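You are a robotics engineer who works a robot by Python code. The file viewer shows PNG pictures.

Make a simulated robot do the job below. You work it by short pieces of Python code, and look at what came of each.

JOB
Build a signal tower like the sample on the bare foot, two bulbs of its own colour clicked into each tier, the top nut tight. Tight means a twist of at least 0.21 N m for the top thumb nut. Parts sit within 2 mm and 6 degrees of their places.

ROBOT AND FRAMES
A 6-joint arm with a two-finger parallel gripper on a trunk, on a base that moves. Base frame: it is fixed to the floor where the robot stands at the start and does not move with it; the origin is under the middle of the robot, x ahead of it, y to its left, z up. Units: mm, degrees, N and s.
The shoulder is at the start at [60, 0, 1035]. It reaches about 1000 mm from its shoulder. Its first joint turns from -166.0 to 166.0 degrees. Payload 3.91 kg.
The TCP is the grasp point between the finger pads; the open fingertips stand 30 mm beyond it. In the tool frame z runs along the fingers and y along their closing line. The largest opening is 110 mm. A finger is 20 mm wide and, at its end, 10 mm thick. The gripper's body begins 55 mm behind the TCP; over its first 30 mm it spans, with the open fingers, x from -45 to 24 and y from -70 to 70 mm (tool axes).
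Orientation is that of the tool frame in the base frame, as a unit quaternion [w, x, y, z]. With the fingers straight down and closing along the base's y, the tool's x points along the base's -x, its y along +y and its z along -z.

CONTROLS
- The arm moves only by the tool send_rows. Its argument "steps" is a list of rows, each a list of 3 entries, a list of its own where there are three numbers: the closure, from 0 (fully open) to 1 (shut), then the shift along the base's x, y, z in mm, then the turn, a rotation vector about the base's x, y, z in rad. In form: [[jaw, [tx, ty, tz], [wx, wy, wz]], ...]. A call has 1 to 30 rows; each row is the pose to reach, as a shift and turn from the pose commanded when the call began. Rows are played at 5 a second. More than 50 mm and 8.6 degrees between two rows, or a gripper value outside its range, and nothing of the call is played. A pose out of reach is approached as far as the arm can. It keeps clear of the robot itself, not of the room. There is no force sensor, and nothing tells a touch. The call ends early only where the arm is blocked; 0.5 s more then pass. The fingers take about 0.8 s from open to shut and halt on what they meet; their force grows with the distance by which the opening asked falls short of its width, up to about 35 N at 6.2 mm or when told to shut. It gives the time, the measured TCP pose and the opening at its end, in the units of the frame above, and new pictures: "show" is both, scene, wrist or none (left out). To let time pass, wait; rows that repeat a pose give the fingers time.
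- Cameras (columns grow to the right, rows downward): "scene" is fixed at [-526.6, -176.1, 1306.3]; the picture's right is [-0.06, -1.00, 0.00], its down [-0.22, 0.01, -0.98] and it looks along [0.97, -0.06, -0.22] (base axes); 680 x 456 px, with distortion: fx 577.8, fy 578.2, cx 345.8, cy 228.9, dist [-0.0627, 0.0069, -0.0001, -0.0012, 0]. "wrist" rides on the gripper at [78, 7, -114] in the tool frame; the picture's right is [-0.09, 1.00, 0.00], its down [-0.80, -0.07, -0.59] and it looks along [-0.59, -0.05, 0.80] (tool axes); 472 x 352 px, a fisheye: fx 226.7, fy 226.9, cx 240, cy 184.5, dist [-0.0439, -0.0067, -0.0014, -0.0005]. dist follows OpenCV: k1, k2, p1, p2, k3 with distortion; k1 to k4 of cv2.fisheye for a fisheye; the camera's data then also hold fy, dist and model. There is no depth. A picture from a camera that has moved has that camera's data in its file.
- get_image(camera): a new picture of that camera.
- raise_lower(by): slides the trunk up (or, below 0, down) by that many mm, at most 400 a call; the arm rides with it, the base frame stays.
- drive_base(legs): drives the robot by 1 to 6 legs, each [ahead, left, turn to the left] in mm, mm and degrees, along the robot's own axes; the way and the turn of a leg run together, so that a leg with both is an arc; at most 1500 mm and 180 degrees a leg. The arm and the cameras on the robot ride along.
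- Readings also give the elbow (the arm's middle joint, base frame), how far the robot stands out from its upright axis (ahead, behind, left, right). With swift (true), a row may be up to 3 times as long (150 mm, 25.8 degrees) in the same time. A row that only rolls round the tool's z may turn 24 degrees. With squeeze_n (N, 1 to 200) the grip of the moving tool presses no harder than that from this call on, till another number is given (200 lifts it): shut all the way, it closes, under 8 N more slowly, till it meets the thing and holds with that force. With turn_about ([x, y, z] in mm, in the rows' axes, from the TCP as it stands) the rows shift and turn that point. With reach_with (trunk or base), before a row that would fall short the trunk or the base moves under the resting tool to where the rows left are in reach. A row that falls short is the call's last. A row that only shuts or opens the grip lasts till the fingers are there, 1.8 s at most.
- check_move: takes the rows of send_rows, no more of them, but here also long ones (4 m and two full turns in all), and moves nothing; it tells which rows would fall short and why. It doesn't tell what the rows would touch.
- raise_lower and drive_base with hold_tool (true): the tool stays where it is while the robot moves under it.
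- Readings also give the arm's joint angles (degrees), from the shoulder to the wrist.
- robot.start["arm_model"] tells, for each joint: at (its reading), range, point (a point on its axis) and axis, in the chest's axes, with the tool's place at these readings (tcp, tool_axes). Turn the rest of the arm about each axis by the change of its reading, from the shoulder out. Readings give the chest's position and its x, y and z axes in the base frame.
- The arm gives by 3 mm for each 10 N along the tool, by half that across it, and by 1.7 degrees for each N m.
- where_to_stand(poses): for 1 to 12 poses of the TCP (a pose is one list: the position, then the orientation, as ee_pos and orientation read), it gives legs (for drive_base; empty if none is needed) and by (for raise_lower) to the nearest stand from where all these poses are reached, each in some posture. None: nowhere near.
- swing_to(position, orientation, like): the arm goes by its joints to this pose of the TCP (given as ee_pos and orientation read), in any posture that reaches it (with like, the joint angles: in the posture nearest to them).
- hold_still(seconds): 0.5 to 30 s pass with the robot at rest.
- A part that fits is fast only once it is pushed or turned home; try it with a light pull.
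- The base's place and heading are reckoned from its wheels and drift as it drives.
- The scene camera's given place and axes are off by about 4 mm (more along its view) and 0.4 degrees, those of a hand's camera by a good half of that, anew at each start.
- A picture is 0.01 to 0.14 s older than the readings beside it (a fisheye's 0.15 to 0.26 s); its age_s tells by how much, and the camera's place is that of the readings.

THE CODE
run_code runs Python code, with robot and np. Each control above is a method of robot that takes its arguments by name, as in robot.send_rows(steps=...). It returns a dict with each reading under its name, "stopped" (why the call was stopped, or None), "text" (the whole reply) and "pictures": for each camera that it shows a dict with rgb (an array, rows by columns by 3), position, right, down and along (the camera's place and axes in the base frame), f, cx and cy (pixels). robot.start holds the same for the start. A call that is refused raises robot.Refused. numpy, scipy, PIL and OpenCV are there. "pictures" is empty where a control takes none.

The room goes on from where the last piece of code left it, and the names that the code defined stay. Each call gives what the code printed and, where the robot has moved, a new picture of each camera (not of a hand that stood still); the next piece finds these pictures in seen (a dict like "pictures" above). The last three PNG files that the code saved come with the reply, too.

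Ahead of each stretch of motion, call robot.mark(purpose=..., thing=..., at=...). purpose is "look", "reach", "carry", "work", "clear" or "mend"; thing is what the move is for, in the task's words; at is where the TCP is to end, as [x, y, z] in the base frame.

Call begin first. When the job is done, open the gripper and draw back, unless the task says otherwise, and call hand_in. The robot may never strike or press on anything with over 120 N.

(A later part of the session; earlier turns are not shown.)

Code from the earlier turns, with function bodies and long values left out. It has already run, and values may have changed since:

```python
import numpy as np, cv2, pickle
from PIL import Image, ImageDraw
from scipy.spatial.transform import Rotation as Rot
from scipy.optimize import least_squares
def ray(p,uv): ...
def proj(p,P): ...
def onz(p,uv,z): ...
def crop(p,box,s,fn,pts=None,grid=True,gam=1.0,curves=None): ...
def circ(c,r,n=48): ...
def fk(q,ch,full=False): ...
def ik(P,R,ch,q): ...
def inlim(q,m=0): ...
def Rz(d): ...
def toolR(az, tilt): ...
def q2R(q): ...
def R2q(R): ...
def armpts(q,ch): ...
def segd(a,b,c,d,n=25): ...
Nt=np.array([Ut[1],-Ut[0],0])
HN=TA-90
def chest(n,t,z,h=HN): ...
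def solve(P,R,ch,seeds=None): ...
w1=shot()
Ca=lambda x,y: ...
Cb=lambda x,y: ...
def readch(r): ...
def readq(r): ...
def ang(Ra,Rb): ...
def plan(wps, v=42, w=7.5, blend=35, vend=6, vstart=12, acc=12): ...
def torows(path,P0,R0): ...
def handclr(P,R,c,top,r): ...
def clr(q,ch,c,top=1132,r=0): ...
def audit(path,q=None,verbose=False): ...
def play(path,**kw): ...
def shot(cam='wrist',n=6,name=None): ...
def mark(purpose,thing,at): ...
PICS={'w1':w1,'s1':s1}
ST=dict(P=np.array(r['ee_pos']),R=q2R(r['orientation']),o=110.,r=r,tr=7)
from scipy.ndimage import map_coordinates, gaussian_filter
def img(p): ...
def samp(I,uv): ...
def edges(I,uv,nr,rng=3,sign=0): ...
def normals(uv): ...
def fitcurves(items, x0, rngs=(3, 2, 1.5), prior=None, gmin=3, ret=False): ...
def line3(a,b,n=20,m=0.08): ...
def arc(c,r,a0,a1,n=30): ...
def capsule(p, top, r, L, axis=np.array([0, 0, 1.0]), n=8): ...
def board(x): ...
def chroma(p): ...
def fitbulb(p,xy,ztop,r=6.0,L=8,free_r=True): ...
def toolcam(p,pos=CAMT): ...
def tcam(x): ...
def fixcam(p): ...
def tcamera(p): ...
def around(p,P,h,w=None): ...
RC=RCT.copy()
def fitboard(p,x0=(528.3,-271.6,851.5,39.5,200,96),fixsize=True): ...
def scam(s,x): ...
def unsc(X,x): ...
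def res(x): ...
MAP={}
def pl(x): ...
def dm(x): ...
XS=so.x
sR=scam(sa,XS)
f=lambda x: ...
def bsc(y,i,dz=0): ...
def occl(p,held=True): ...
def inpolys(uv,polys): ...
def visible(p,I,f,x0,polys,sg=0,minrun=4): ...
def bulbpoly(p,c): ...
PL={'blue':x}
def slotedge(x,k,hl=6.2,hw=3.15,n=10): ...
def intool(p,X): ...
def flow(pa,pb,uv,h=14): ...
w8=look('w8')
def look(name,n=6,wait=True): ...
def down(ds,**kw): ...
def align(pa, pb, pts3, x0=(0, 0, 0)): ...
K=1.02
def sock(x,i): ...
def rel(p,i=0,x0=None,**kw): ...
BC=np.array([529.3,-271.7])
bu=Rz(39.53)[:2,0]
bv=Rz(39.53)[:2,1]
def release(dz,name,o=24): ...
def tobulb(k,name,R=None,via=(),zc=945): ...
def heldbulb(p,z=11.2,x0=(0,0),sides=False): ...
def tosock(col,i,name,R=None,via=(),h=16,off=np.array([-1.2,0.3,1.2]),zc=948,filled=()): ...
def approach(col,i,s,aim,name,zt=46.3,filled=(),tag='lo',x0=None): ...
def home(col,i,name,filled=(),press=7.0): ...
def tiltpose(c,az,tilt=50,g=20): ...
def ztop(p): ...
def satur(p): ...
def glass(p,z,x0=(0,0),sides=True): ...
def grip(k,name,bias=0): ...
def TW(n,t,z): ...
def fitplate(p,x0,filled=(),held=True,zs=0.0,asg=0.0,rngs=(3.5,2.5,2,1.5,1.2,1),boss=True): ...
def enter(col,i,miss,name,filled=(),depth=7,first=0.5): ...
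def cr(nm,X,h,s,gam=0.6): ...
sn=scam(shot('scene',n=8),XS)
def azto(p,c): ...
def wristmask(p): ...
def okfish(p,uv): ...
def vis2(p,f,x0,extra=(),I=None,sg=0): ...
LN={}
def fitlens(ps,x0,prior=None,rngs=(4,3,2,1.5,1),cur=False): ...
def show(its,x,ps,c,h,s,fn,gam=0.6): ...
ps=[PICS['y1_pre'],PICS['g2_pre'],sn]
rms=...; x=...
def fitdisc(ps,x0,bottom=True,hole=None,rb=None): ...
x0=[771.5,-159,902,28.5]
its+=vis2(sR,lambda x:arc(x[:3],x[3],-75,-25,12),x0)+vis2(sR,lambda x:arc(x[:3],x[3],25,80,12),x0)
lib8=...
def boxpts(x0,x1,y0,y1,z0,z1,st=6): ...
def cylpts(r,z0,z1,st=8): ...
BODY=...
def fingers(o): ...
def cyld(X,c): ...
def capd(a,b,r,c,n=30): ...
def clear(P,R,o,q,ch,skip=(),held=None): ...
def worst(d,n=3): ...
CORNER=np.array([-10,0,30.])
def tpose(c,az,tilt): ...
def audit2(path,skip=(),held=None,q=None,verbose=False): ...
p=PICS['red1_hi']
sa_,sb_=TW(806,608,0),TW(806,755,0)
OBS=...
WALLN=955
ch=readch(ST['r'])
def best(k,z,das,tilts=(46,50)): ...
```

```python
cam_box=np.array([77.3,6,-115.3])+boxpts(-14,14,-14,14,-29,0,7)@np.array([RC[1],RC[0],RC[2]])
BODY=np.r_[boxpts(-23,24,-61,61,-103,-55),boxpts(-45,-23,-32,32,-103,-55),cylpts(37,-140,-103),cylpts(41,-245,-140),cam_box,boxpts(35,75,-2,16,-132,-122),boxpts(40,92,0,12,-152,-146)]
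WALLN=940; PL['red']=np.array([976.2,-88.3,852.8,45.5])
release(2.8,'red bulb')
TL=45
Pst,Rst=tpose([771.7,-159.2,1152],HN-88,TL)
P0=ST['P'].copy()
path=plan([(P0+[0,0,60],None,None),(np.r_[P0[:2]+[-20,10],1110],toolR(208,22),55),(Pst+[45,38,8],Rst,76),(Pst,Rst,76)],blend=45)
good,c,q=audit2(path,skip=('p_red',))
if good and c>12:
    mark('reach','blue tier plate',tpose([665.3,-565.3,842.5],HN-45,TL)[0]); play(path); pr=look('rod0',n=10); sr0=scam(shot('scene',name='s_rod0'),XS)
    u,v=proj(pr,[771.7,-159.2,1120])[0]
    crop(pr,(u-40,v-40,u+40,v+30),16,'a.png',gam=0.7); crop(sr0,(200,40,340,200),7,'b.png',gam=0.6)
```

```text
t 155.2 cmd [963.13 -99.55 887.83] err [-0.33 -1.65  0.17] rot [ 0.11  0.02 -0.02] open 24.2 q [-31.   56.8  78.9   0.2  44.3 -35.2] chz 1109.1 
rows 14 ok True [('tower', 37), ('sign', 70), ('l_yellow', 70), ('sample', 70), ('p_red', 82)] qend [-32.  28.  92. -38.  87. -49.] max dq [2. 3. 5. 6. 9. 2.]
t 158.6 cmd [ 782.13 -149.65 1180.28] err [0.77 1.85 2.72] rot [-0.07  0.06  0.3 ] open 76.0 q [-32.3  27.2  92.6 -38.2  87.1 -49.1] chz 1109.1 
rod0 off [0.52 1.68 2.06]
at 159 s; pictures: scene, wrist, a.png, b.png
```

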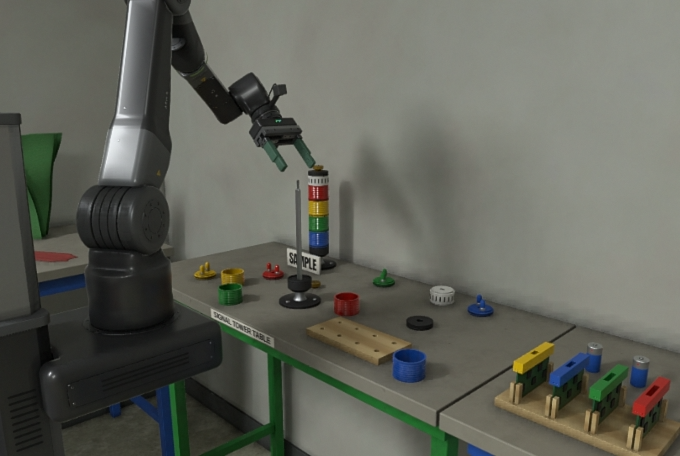

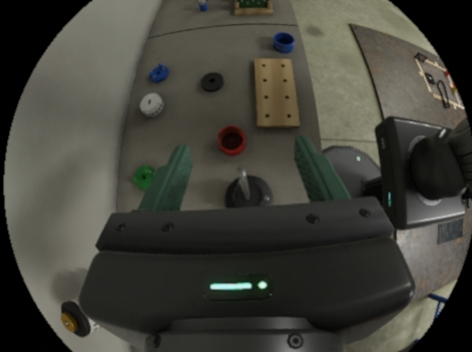

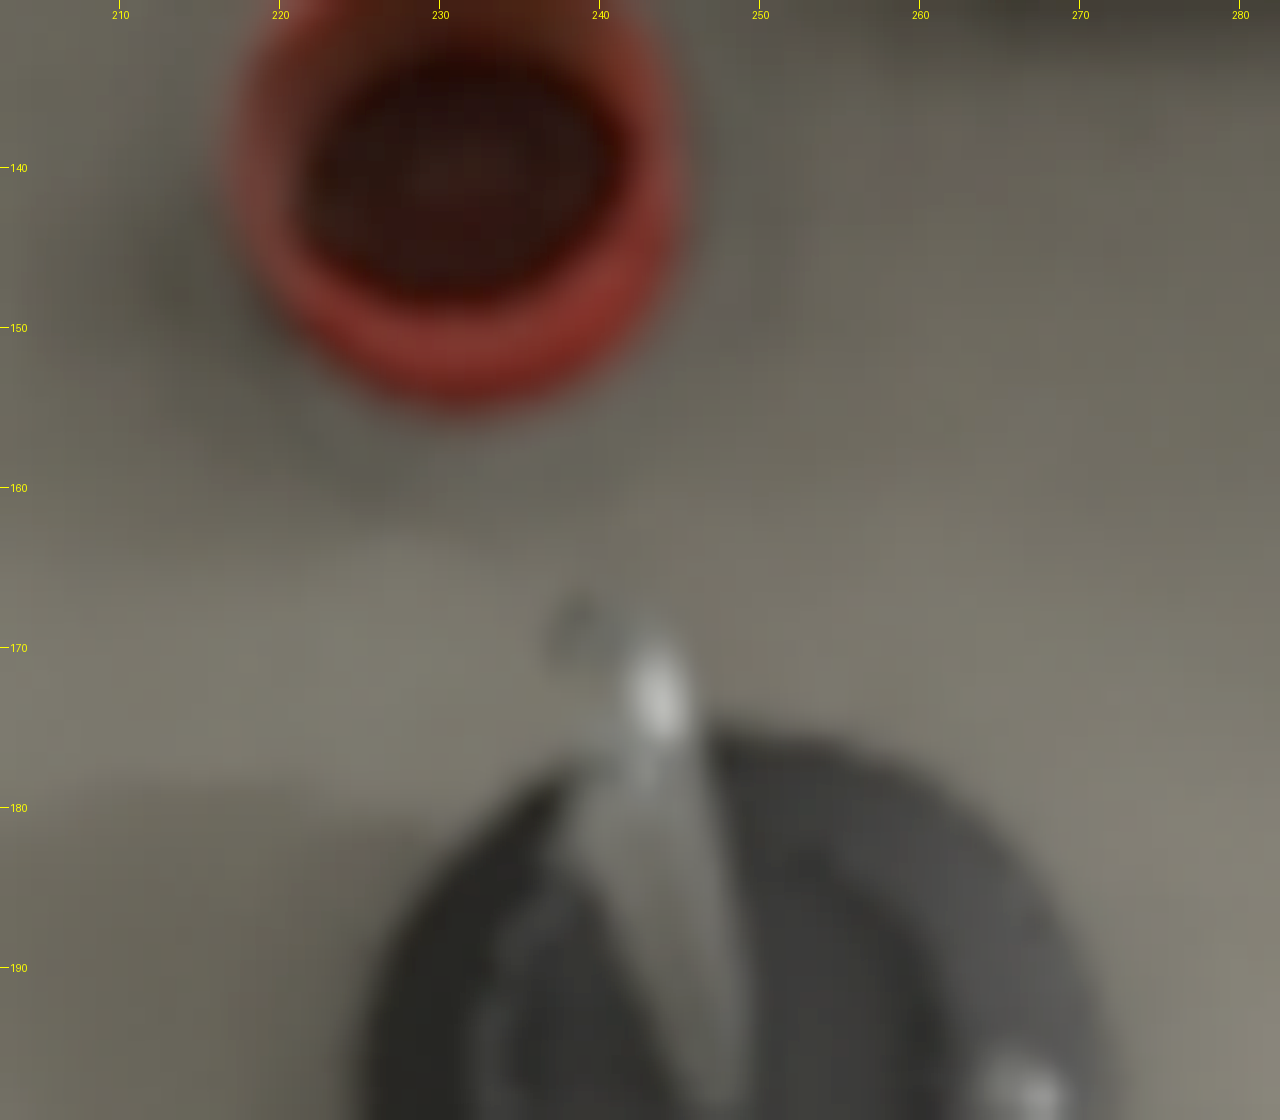

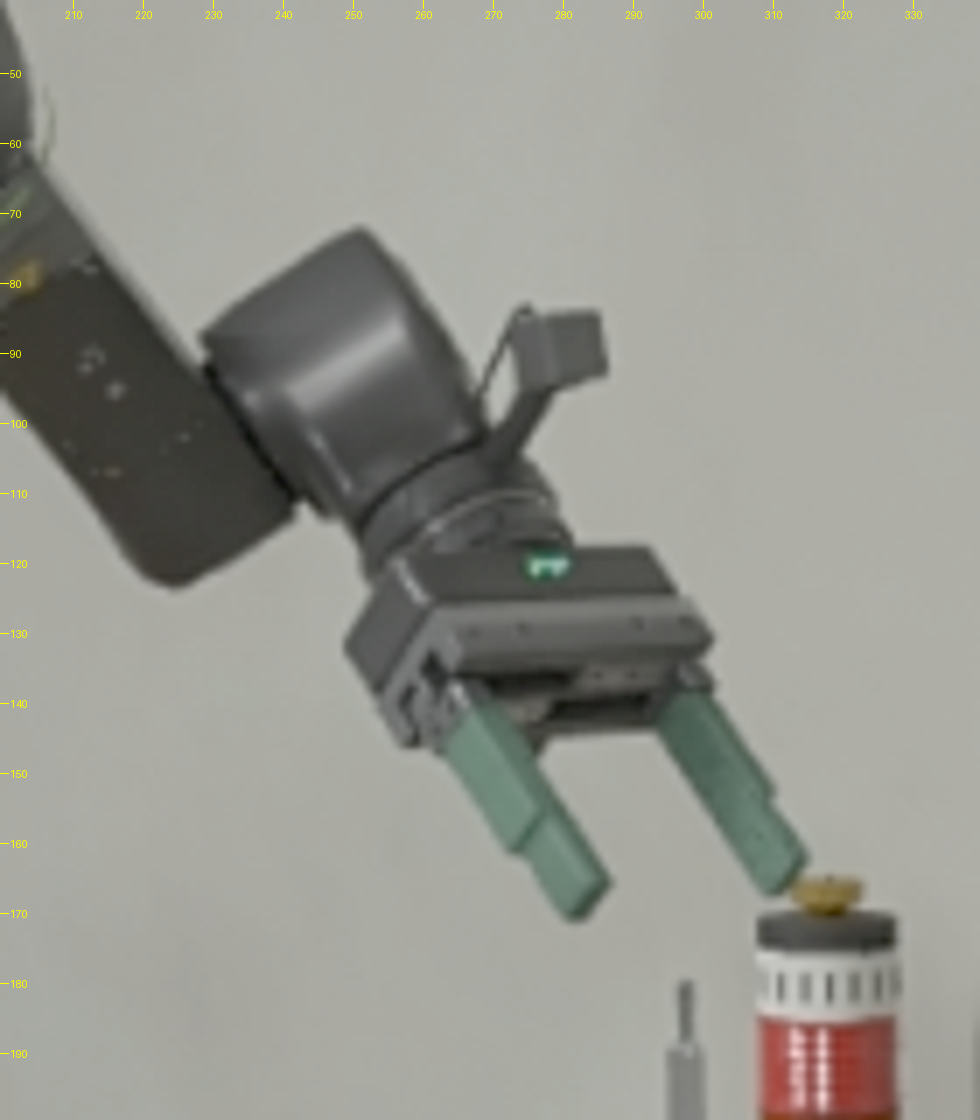

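```python
def rodmodel(x,ztip=1130.7,zs=1109.5,L=6,Wd=3):
    c=np.array([x[0],x[1],0]); a=Rz(x[2])[:,0]*L; b=Rz(x[2])[:,1]*Wd
    C=[c-a-b,c+a-b,c+a+b,c-a+b]; up=lambda z:np.array([0,0,z])
    cs=[circ(c+up(ztip),2.6,20),circ(c+up(zs),2.6,20),np.array([k+up(zs) for k in C+[C[0]]])]
    cs+=[line3(k+up(zs),k+up(897),m=0) for k in C]
    return cs
def enh(p,box,s,lo,hi,curves=None,fn=None,sharp=0):
    q=dict(p); I=img(p)
    if sharp: I=I+sharp*(I-gaussian_filter(I,(1.2,1.2,0)))
    q['rgb']=(255*np.clip((I-lo)/(hi-lo),0,1)).astype(np.uint8); return crop(q,box,s,fn,curves=curves)
cs=[proj(pr,c) for c in rodmodel([771.7,-159.2,39.5])]+[proj(pr,circ([771.7,-159.2,899.4],r_)) for r_ in (28.3,25.5)]+[proj(pr,circ([771.7,-159.2,847],47))]
box=(226,160,266,206)
Image.fromarray(np.hstack([enh(pr,box,19,20,150,sharp=1),enh(pr,box,19,20,150,cs,sharp=1)])).save('a.png')
cs=[proj(w1,c) for c in rodmodel([771.7,-159.2,39.5])]
box=(278,60,316,90)
Image.fromarray(np.hstack([enh(w1,box,20,30,150,sharp=1),enh(w1,box,20,30,150,cs,sharp=1)])).save('b.png')
p=PICS['g2_pre']; cs=[proj(p,c) for c in rodmodel([771.7,-159.2,39.5])]
box=(400,210,460,310)
Image.fromarray(np.hstack([enh(p,box,10,0,150,sharp=1),enh(p,box,10,0,150,cs,sharp=1)])).save('c.png')
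```

```text
at 159 s; pictures: a.png, b.png, c.png
```

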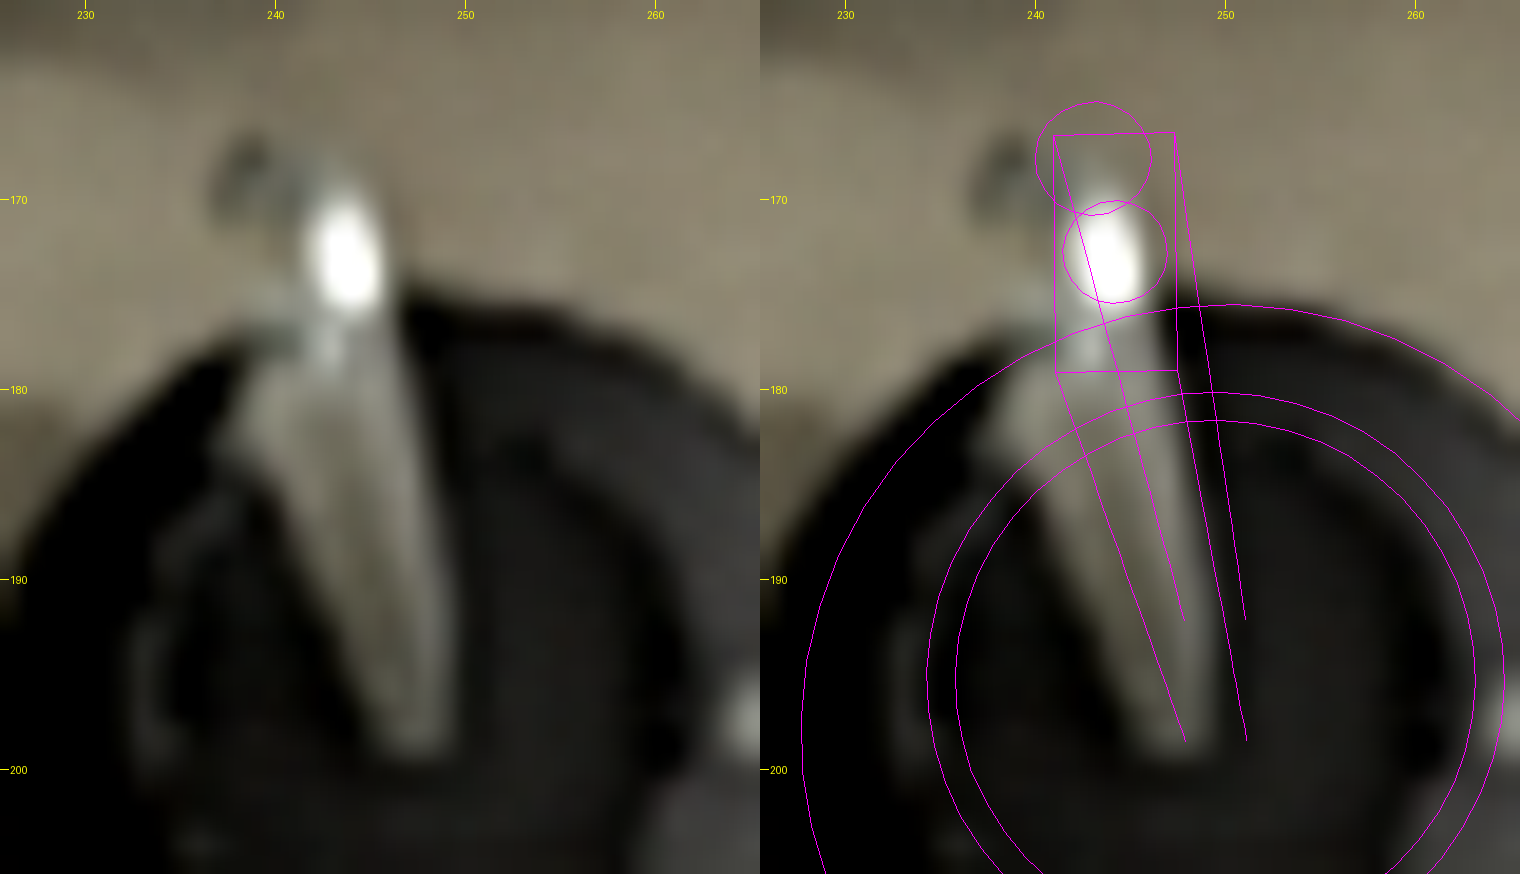

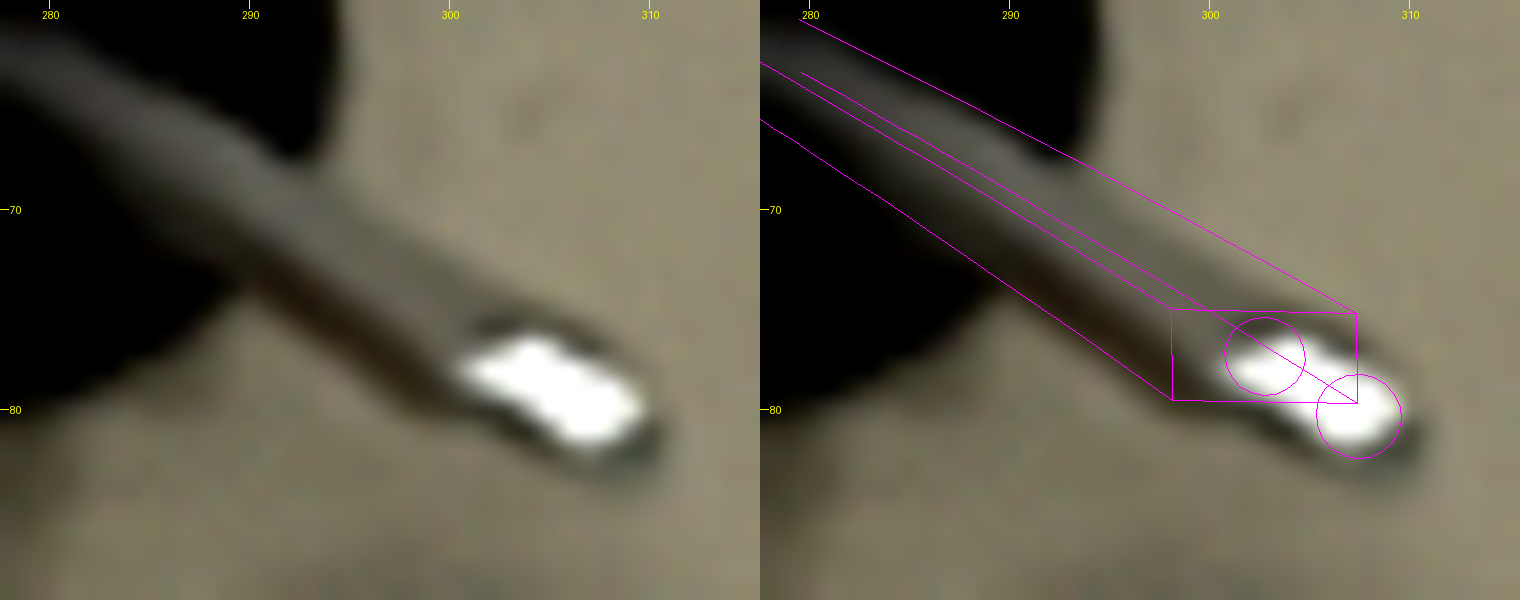

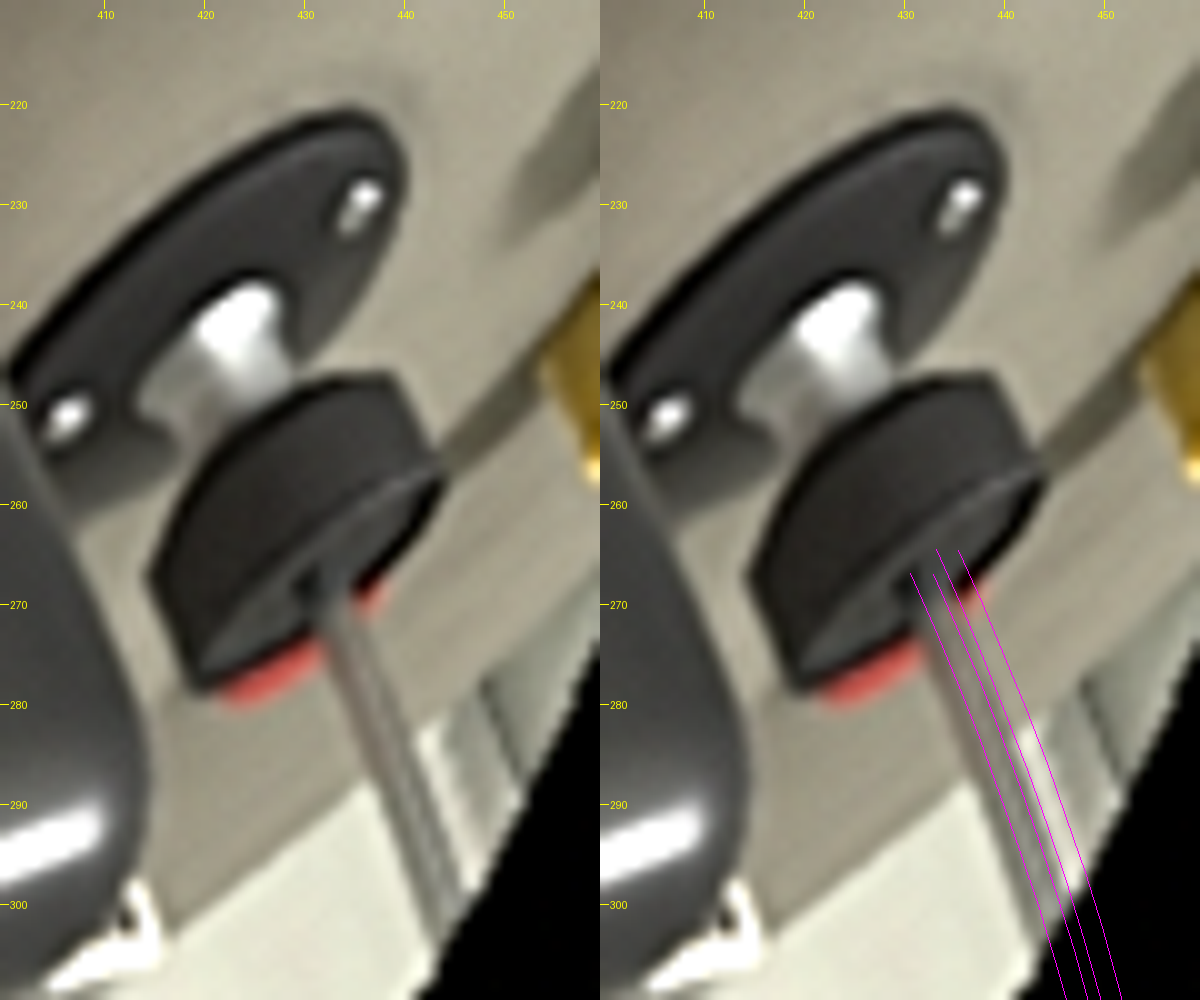

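```python
from scipy.special import erf
def profile(p,c,zr,half=13):
    vd=np.array(c)-p['position'][:2]; az=np.degrees(np.arctan2(vd[1],vd[0])); vd/=np.linalg.norm(vd); lat=np.array([-vd[1],vd[0]])
    ss=np.arange(-half,half+.1,0.4); I=img(p).mean(2)
    return az,ss,np.mean([samp(I,proj(p,np.c_[c+ss[:,None]*lat,np.full(len(ss),z)])) for z in np.linspace(*zr,12)],0)
def fitprof(ss,y,e0,sg0):
    def M(x): return np.c_[np.ones(len(ss)),np.stack([0.5*(1+erf((ss-e)/(x[-1]*2**.5))) for e in x[:-1]],1)]
    def rs(x): A_=M(x); return A_@np.linalg.lstsq(A_,y,rcond=None)[0]-y
    so=least_squares(rs,list(e0)+[sg0]); return so.x,np.linalg.lstsq(M(so.x),y,rcond=None)[0],np.sqrt(np.mean(so.fun**2))
for nm,p,c,zr,e0,sg in (('rod0',pr,[772.0,-157.0],(1030,1075),(-4,3),1),('rod0',pr,[772.0,-157.0],(960,1020),(-4,3),1),('rod0',pr,[772.0,-157.0],(1030,1075),(-4,0.5,3),1),('w1',w1,[771.7,-159.2],(1075,1095),(-7,-2,4),1),('scene',sR,[771.7,-159.2],(1000,1090),(-6,6),1),('g2',PICS['g2_pre'],[770,-158],(925,945),(-4,4),1)):
    az,ss,y=profile(p,np.array(c),zr); x,a,rms=fitprof(ss,y,e0,sg); print(nm,round(az,1),'edges',x,'width',round(x[-2]-x[0],2),a,round(rms,2))
def blob(p,uv,h=4):
    I=img(p).mean(2); u,v=np.round(uv).astype(int); W_=I[v-h:v+h+1,u-h:u+h+1]; W_=np.clip(W_-np.percentile(W_,60),0,None); g=np.mgrid[v-h:v+h+1,u-h:u+h+1]
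    return np.array([(W_*g[1]).sum(),(W_*g[0]).sum()])/W_.sum()
a=onz(w1,blob(w1,Ca(303,414)),849.5); b=onz(w1,blob(w1,Ca(193,619)),849.5); print(a,b,np.degrees(np.arctan2(*(a-b)[[1,0]])),np.linalg.norm(a-b))
print('tip in rod0',onz(pr,(240.3,169.5),1130.7),'base',onz(pr,(247.4,196.5),897))
```

```text
rod0 -129.6 edges [ 9.53 -0.13  0.86] width -9.67 [ 32.72 -41.78  41.26] 3.03
rod0 -129.6 edges [ 9.37 -0.33  1.24] width -9.7 [ 30.19 -36.86  33.1 ] 2.0
rod0 -129.6 edges [-0.24  9.55 -8.91  0.94] width -8.67 [ 38.2   44.64 -42.34  -8.73] 1.72
w1 7.3 edges [-6.79 -2.45  4.11  1.15] width 10.91 [ 80.65 -30.81  23.43  18.68] 0.28
scene 0.1 edges [-5.53  6.29  0.93] width 11.82 [130.02 -49.77  52.87] 1.83
g2 22.4 edges [-0.85  4.24  0.89] width 5.09 [ 84.27  21.87 -19.91] 8.69
[ 748.83 -129.25  849.5 ] [ 760.07 -193.38  849.5 ] 99.94305889764465 65.10352855737179
tip in rod0 [ 774.26 -160.14 1130.7 ] base [ 775.86 -160.91  897.  ]
at 159 s; pictures: none, as the robot has not moved
```

```python
AZ={'blue':HN-43}
Pg,Rg=tpose([665.3,-565.3,842.5+14],AZ['blue'],TL); Pg=Pg-[-0.3,0,1.2]
P0=ST['P'].copy()
mid=Rot.from_matrix([ST['R'],Rg]).mean().as_matrix()
path=plan([(np.array([735,-340,1175]),toolR(HN-72,TL),None),(Pg+[0,25,90],toolR(HN-48,TL),None),(Pg,Rg,76)],blend=80)
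good,c,q=audit2(path,skip=('p_blue',),verbose=True)
```

```text
[ 778. -167. 1180.] [-30.  28.  92. -40.  85. -51.] [('tower', 32), ('sample', 205), ('wall', 248)]
[ 771. -195. 1179.] [-26.  28.  93. -42.  81. -55.] [('tower', 40), ('sample', 206), ('wall', 233)]
[ 761. -233. 1178.] [-22.  29.  92. -45.  76. -60.] [('tower', 54), ('sample', 211), ('wall', 211)]
[ 752. -273. 1177.] [-17.  30.  91. -48.  71. -65.] [('tower', 61), ('wall', 189), ('sample', 222)]
[ 742. -310. 1170.] [-12.  31.  91. -51.  65. -69.] [('tower', 82), ('wall', 168), ('sample', 229)]
[ 732. -344. 1156.] [ -8.  33.  90. -54.  59. -72.] [('tower', 86), ('wall', 148), ('sample', 230)]
[ 722. -375. 1135.] [ -4.  35.  91. -57.  53. -73.] [('tower', 67), ('wall', 131), ('sample', 236)]
[ 712. -403. 1107.] [  0.  39.  91. -62.  46. -73.] [('tower', 51), ('wall', 116), ('buz', 209)]
[ 702. -430. 1078.] [  4.  42.  91. -67.  39. -72.] [('tower', 52), ('wall', 102), ('buz', 177)]
[ 692. -457. 1048.] [  8.  46.  90. -74.  33. -70.] [('tower', 67), ('wall', 87), ('buz', 148)]
[ 682. -484. 1019.] [ 12.  50.  89. -82.  28. -67.] [('wall', 74), ('tower', 90), ('buz', 119)]
[ 672. -510.  989.] [ 16.  54.  87. -91.  23. -64.] [('wall', 60), ('buz', 90), ('tower', 115)]
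[ 668. -528.  958.] [  18.   58.   84. -100.   20.  -58.] [('wall', 51), ('buz', 66), ('cap', 117)]
[ 666. -538.  931.] [  20.   61.   82. -109.   18.  -52.] [('wall', 44), ('buz', 50), ('p_blue', 91)]
[ 666. -544.  908.] [  21.   64.   81. -115.   17.  -48.] [('buz', 37), ('wall', 40), ('p_blue', 71)]
[ 666. -549.  893.] [  22.   66.   79. -119.   17.  -45.] [('buz', 29), ('wall', 37), ('p_blue', 57)]
[ 666. -551.  884.] [  23.   67.   78. -122.   16.  -43.] [('buz', 25), ('wall', 35), ('p_blue', 49)]
rows 17 ok True [('buz', 25), ('tower', 32), ('wall', 35), ('p_blue', 49), ('table', 51)] qend [  23.   67.   78. -122.   16.  -43.] max dq [ 5.  4.  2. 10.  7.  6.]
at 159 s; pictures: none, as the robot has not moved
```

```python
mark('reach','blue tier plate',Pg); play(path); p=look('pb_pre'); p['col']='blue'
x0=PL['blue']
cs=[proj(p,circ(x0[:3],25.4)),proj(p,circ(x0[:3]-[0,0,3.3],28.7))]+[proj(p,slotedge(x0,k)) for k in range(4)]+[proj(p,circ(sock(x0,i)+[0,0,18.6],5.5)) for i in (0,1)]
u,v=proj(p,x0[:3])[0].round()
Image.fromarray(np.hstack([crop(p,(u-48,v-48,u+48,v+40),8,None,gam=0.6),crop(p,(u-48,v-48,u+48,v+40),8,None,gam=0.6,curves=cs)])).save('a.png')
s=scam(shot('scene',name='s_pb_pre'),XS); crop(s,(400,220,520,330),9,'b.png',gam=0.6)
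```

```text
t 163.5 cmd [ 666.22 -551.17  883.58] err [ 0.08  0.07 -0.28] rot [ 0.1  -0.15  0.02] open 76.0 q [  22.6   66.8   78.9 -122.3   16.3  -42.2] chz 1109.4 
pb_pre off [-0.96  0.06 -0.49]
at 164 s; pictures: scene, wrist, a.png, b.png
```

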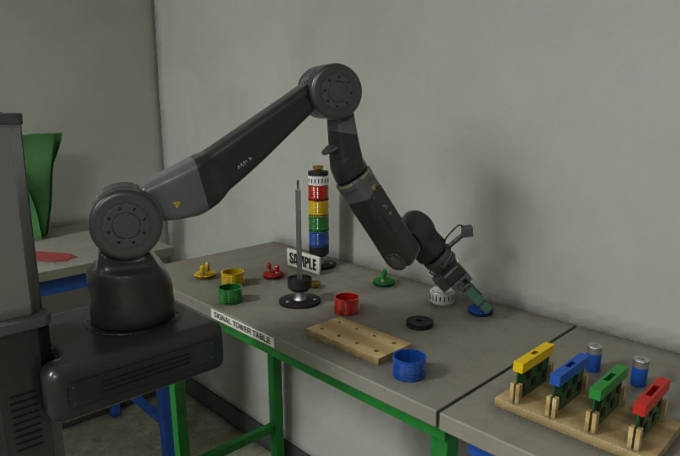

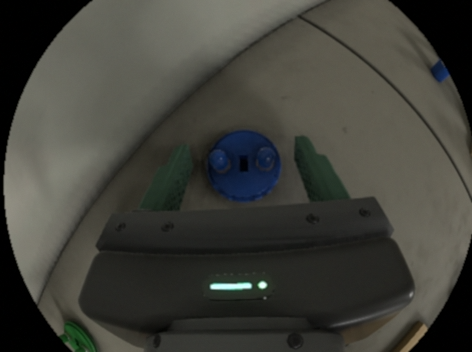

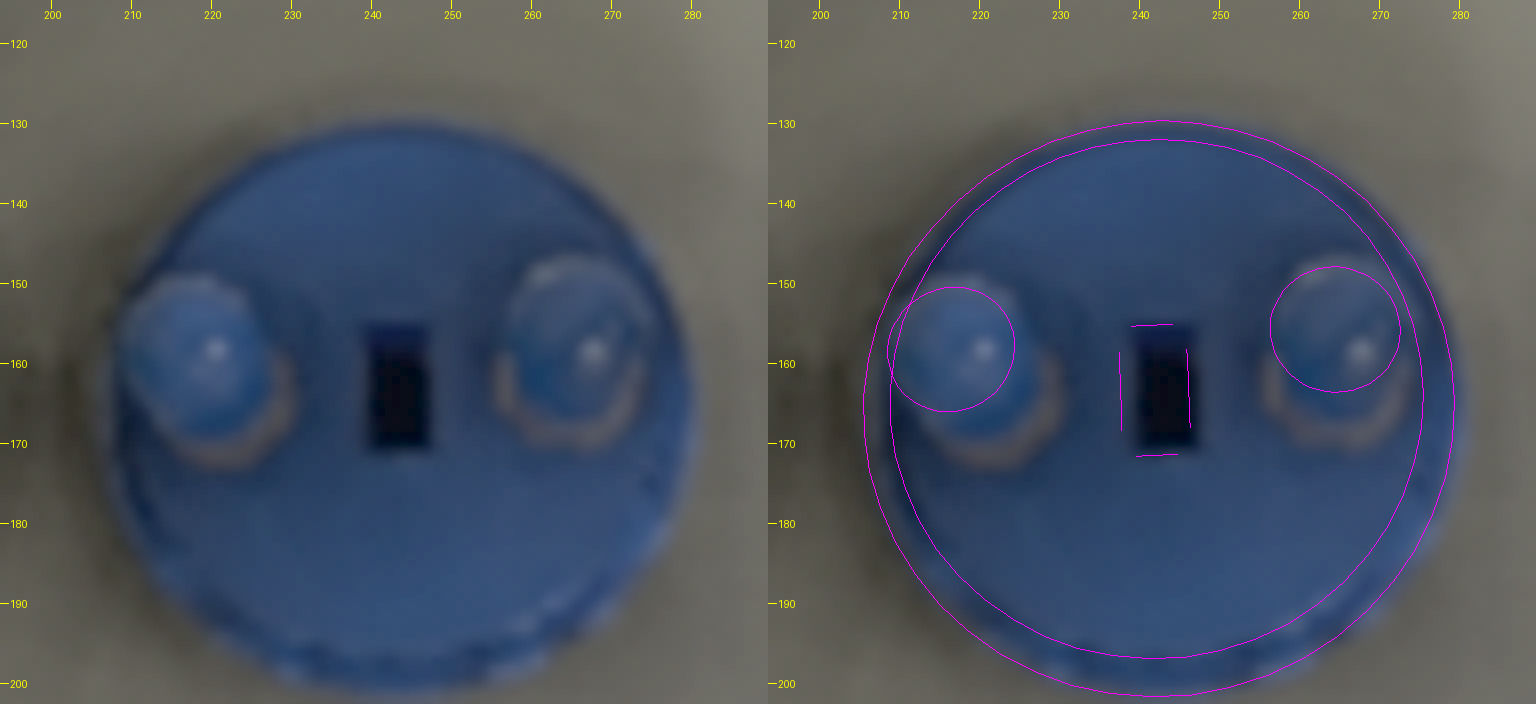

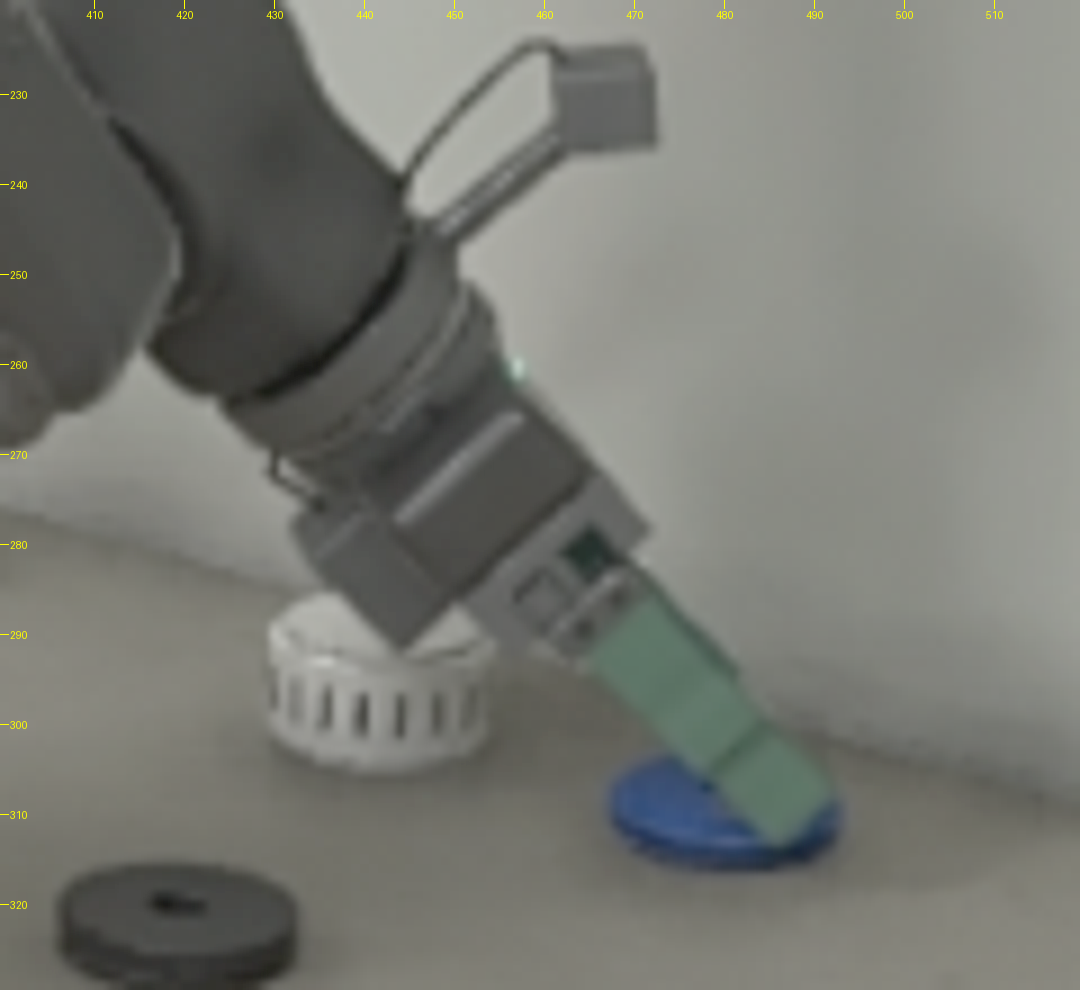

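```python
def fitplate2(p,x0,zs=1.0,asg=0.0,rngs=(3.5,2.5,1.5,1.2,1),bulbs=True,RF=28.6):
    I=img(p); x=np.array(x0,float); z0=x[2]; a0=x[3]; col=p.get('col')
    Ir={'blue':I[...,0]-I[...,2],'green':I[...,0]-I[...,1],'yellow':-I.mean(2),'red':I[...,1]-I[...,0]}[col]
    Sx=satur(p)
    for rg in rngs:
        a=azto(p,x); polys=occl(p,False); bp=[cv2.convexHull(proj(p,np.r_[circ(sock(x,i)+[0,0,3],5.6,12),circ(sock(x,i)+[0,0,19],7,12)]).astype(np.float32))[:,0] for i in (0,1)]
        its=[]
        for k in range(4): its+=visible(p,I,lambda x,k=k:slotedge(x,k),x,polys+bp)
        its+=visible(p,I,lambda x:arc(x[:3]-[0,0,3.3],RF,a+70,a+290,50),x,polys+bp)
        if rg<2:
            for i in (0,1):
                f=lambda x,i=i:arc(sock(x,i),6.52*K,0,350,36); uv=proj(p,f(x)); sg=1 if (normals(uv)*(uv.mean(0)-uv)).sum()>0 else -1
                its+=visible(p,Ir,f,x,polys+bp,sg=sg)
        x,rms=fitcurves(its,x,rngs=(rg,),gmin=1.5,prior=lambda x:np.r_[(x[2]-z0)*(zs if rg<2 else 10),(x[3]-a0)*asg])
    return x,rms,[proj(p,f(x)) for _,_,f,_ in its]
def corner(p): return p['Pm']+p['Rm']@CORNER
def tilted(p,d):
    h=p['Rm'][:,2]*[1,1,0]; h/=np.linalg.norm(h); return np.array([d@h,d@p['Rm'][:,1],d[2]])
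for zs in (0,1):
    x,rms,cs=fitplate2(p,PL['blue'],zs=zs); print(x,rms,'rel corner',tilted(p,x[:3]-corner(p)))
crop(p,(u-48,v-48,u+48,v+40),10,'a.png',gam=0.6,curves=cs)
```

```text
[ 664.23 -565.99  850.81   -5.16] 0.33114731539748893 rel corner [ 0.83  0.42 -3.96]
[ 664.23 -565.64  851.78   -4.63] 0.397059308625799 rel corner [ 0.49  0.44 -3.  ]
at 164 s; pictures: a.png
```

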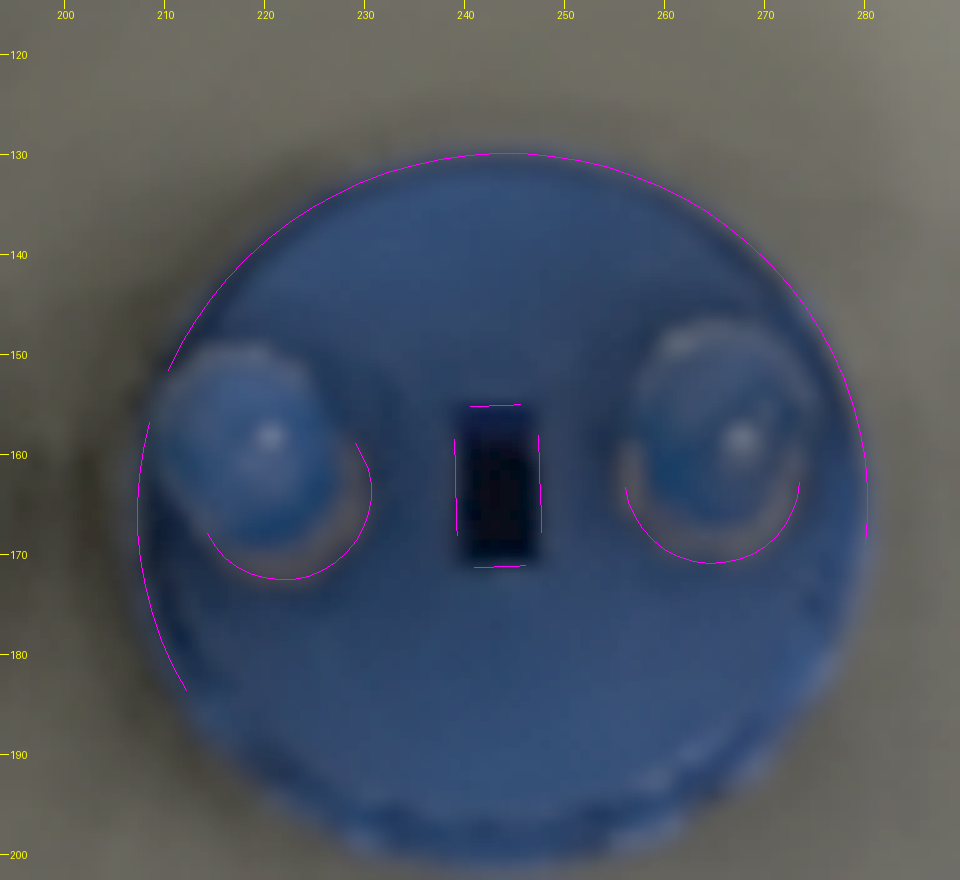

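```python
def hvec(R):
    h=R[:,2]*[1,1,0]; return h/np.linalg.norm(h)
def shift(a,b,z): return hvec(ST['R'])*a+ST['R'][:,1]*b+np.array([0,0,z])
P0=ST['P'].copy(); tgt=P0+shift(0.5,0.44,-12.9); R=ST['R']
mark('reach','blue tier plate',tgt)
play([(P0+shift(0.5,0.44,-6),R,72),(P0+shift(0.5,0.44,-11),R,69),(tgt,R,66),(tgt,R,0)],squeeze_n=20)
p=look('pb_grip'); p['col']='blue'; ST['w']=ST['r']['opening']
for zs in (0,1):
    x,rms,cs=fitplate2(p,[664.2,-565.6,852.5,-4.6],zs=zs); print(x,rms,'rel corner',tilted(p,x[:3]-corner(p)))
u,v=proj(p,x[:3])[0].round(); crop(p,(u-55,v-50,u+55,v+40),10,'a.png',gam=0.6,curves=cs)
s=scam(shot('scene',name='s_pb_grip'),XS); crop(s,(440,270,510,330),14,'b.png',gam=0.6)
```

```text
t 166.1 cmd [ 665.76 -551.65  870.68] err [0.44 0.35 0.02] rot [ 0.17 -0.14 -0.16] open 56.6 q [  22.8   68.2   78.2 -124.6   16.8  -39.8] chz 1109.4 
pb_grip off [ 0.14  0.33 -0.84]
[ 664.91 -564.28  851.38   -5.08] 0.36906588880240815 rel corner [-1.08  0.43  9.85]
[ 664.93 -563.96  852.26   -4.62] 0.38081992387301783 rel corner [-1.41  0.42 10.73]
at 167 s; pictures: scene, wrist, a.png, b.png
```

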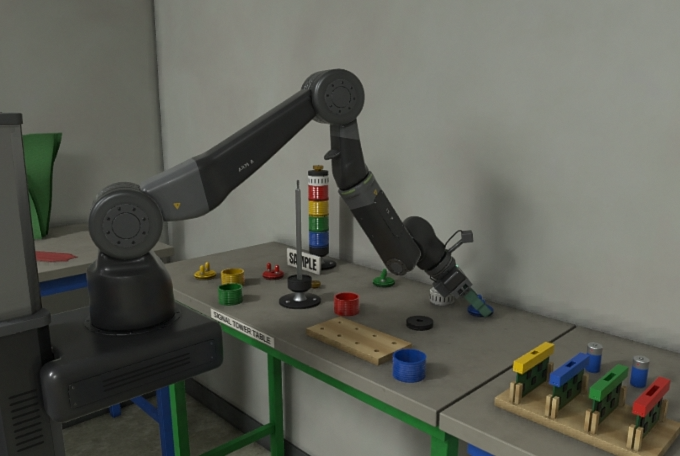

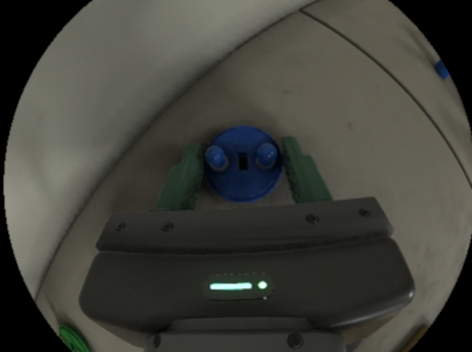

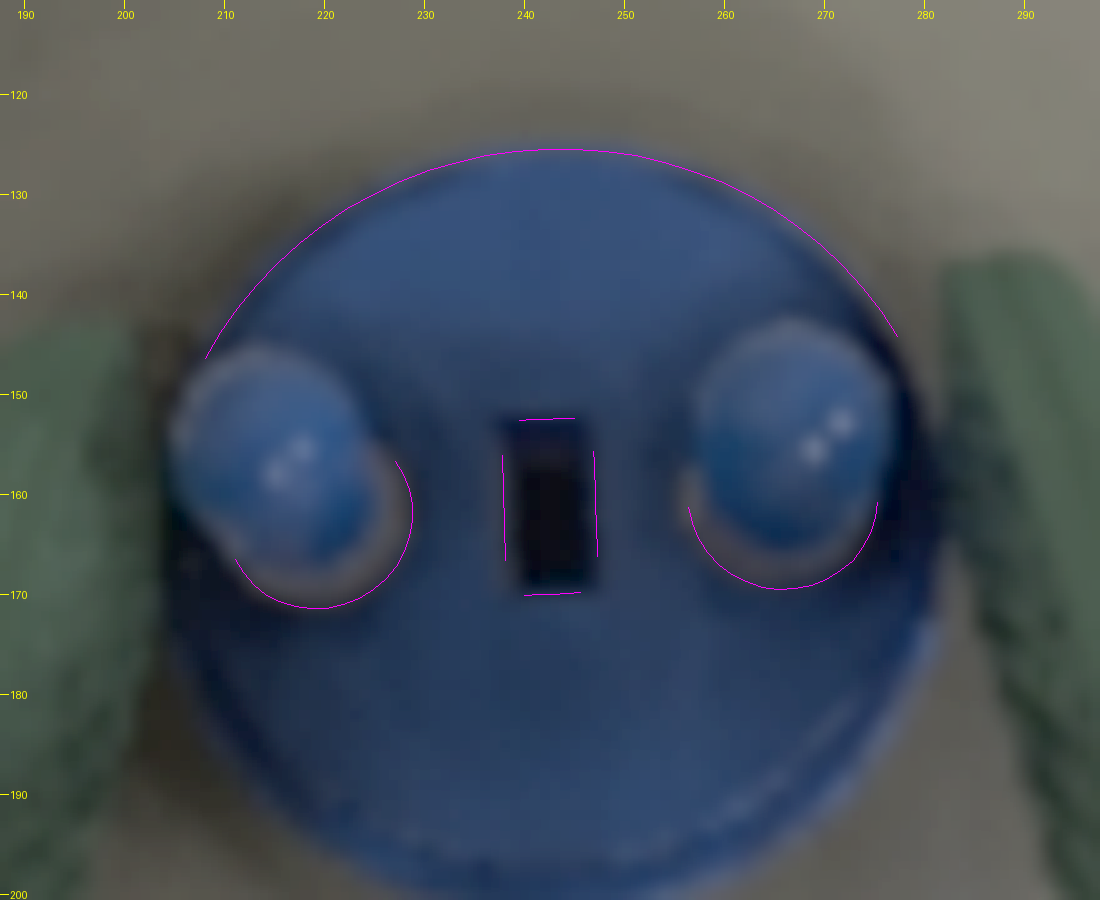

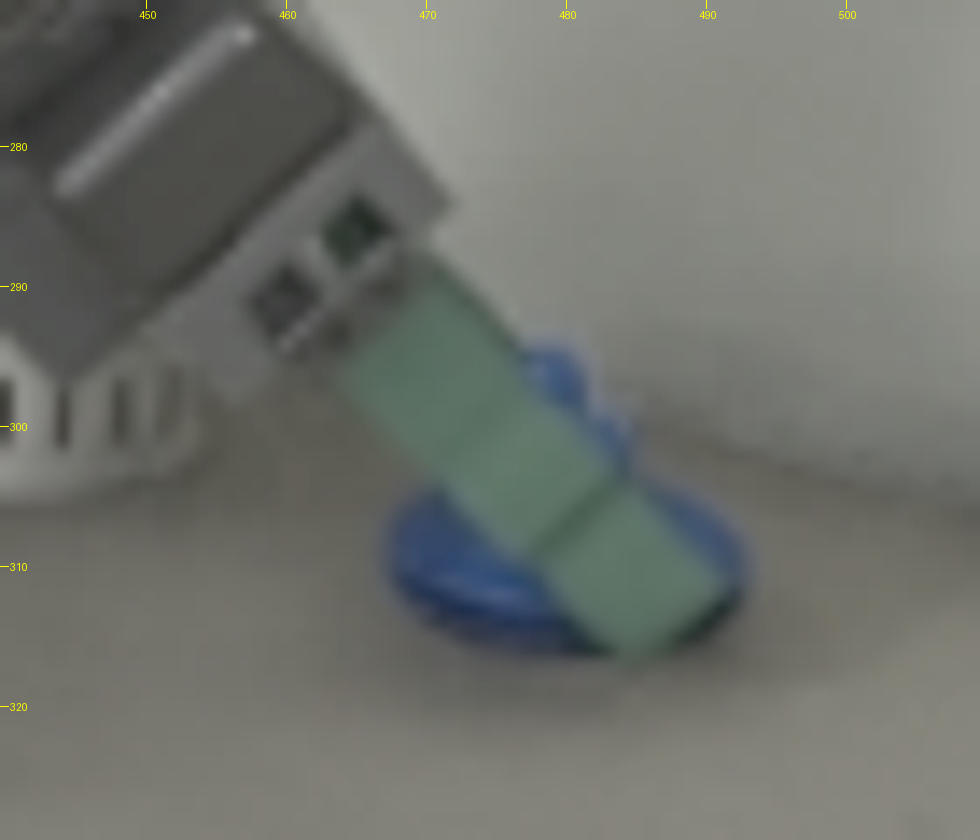

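```python
RODA=39.5; TIP=np.array([774.4,-160.3,1130.7])
def azof(R): h=hvec(R); return np.degrees(np.arctan2(h[1],h[0]))
def inhand(p,x):
    # plate centre (top face) in the tool frame, and slot direction against the hand's azimuth
    return intool(p,x[:3]),((x[3]+90-azof(p['Rm']))+90)%180-90
HC,dsl=inhand(p,np.array([664.92,-564.1,851.9,-4.7])); print(HC,dsl)
def heldpts(HC,R,r=29,lo=-13.3,hi=25):
    X=np.r_[circ([0,0,lo],r,24),circ([0,0,0],r,24),circ([0,0,hi],r*0.8 if hi>0 else r,24)]; return HC+X@R
HELD=heldpts(HC,ST['R'])
OBS.pop('p_blue')
Rr=toolR(RODA-180-dsl-0.25,TL); OFFR=np.array([0.2,1.0,1.5])
tgt=TIP+[0,0,13.3+5]-hvec(Rr)*1.0-Rr@HC-OFFR
P0=ST['P'].copy()
path=plan([(P0+[0,4,80],toolR(HN-46,TL),None),(np.array([735,-340,1195]),toolR(HN-72,TL),None),(tgt+[0,0,28],Rr,None),(tgt,Rr,None)],blend=80,vstart=6,vend=4)
good,c,q=audit2(path,held=HELD)
if good and c>3:
    mark('carry','blue tier plate',tgt); play(path); p=look('pb_top',n=10); p['col']='blue'; s=scam(shot('scene',name='s_pb_top',n=10),XS)
    c0=p['Pm']+p['Rm']@HC; x,rms,cs=fitplate2(p,np.r_[c0,azof(p['Rm'])+dsl-90],zs=1); print(x,rms,inhand(p,x))
    Image.fromarray(np.hstack([crop(p,(195,115,290,205),8,None,gam=0.6,curves=cs),enh(p,(228,146,256,176),24,0,90)])).save('a.png')
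    crop(s,(265,145,330,200),16,'b.png',gam=0.6)
```

```text
[-3.58  0.43 21.76] -2.198463217189783
rows 19 ok True [('tower', 19), ('buz', 25), ('wall', 42), ('table', 49), ('cap', 59)] qend [-32.  29.  93. -38.  86. -47.] max dq [ 5.  4.  3. 11.  7.  8.]
t 171.2 cmd [ 784.87 -152.45 1165.41] err [ 0.33 -0.55  0.49] rot [ 0.29 -0.04 -0.11] open 56.6 q [-31.5  29.2  92.5 -37.6  85.9 -47.7] chz 1108.5 
pb_top off [-0.01 -0.27  0.05]
[ 775.   -160.75 1148.62 -229.42] 0.3411200935890887 (array([-2.86,  0.44, 20.91]), np.float64(-0.6162319455256693))
at 172 s; pictures: scene, wrist, a.png, b.png
```

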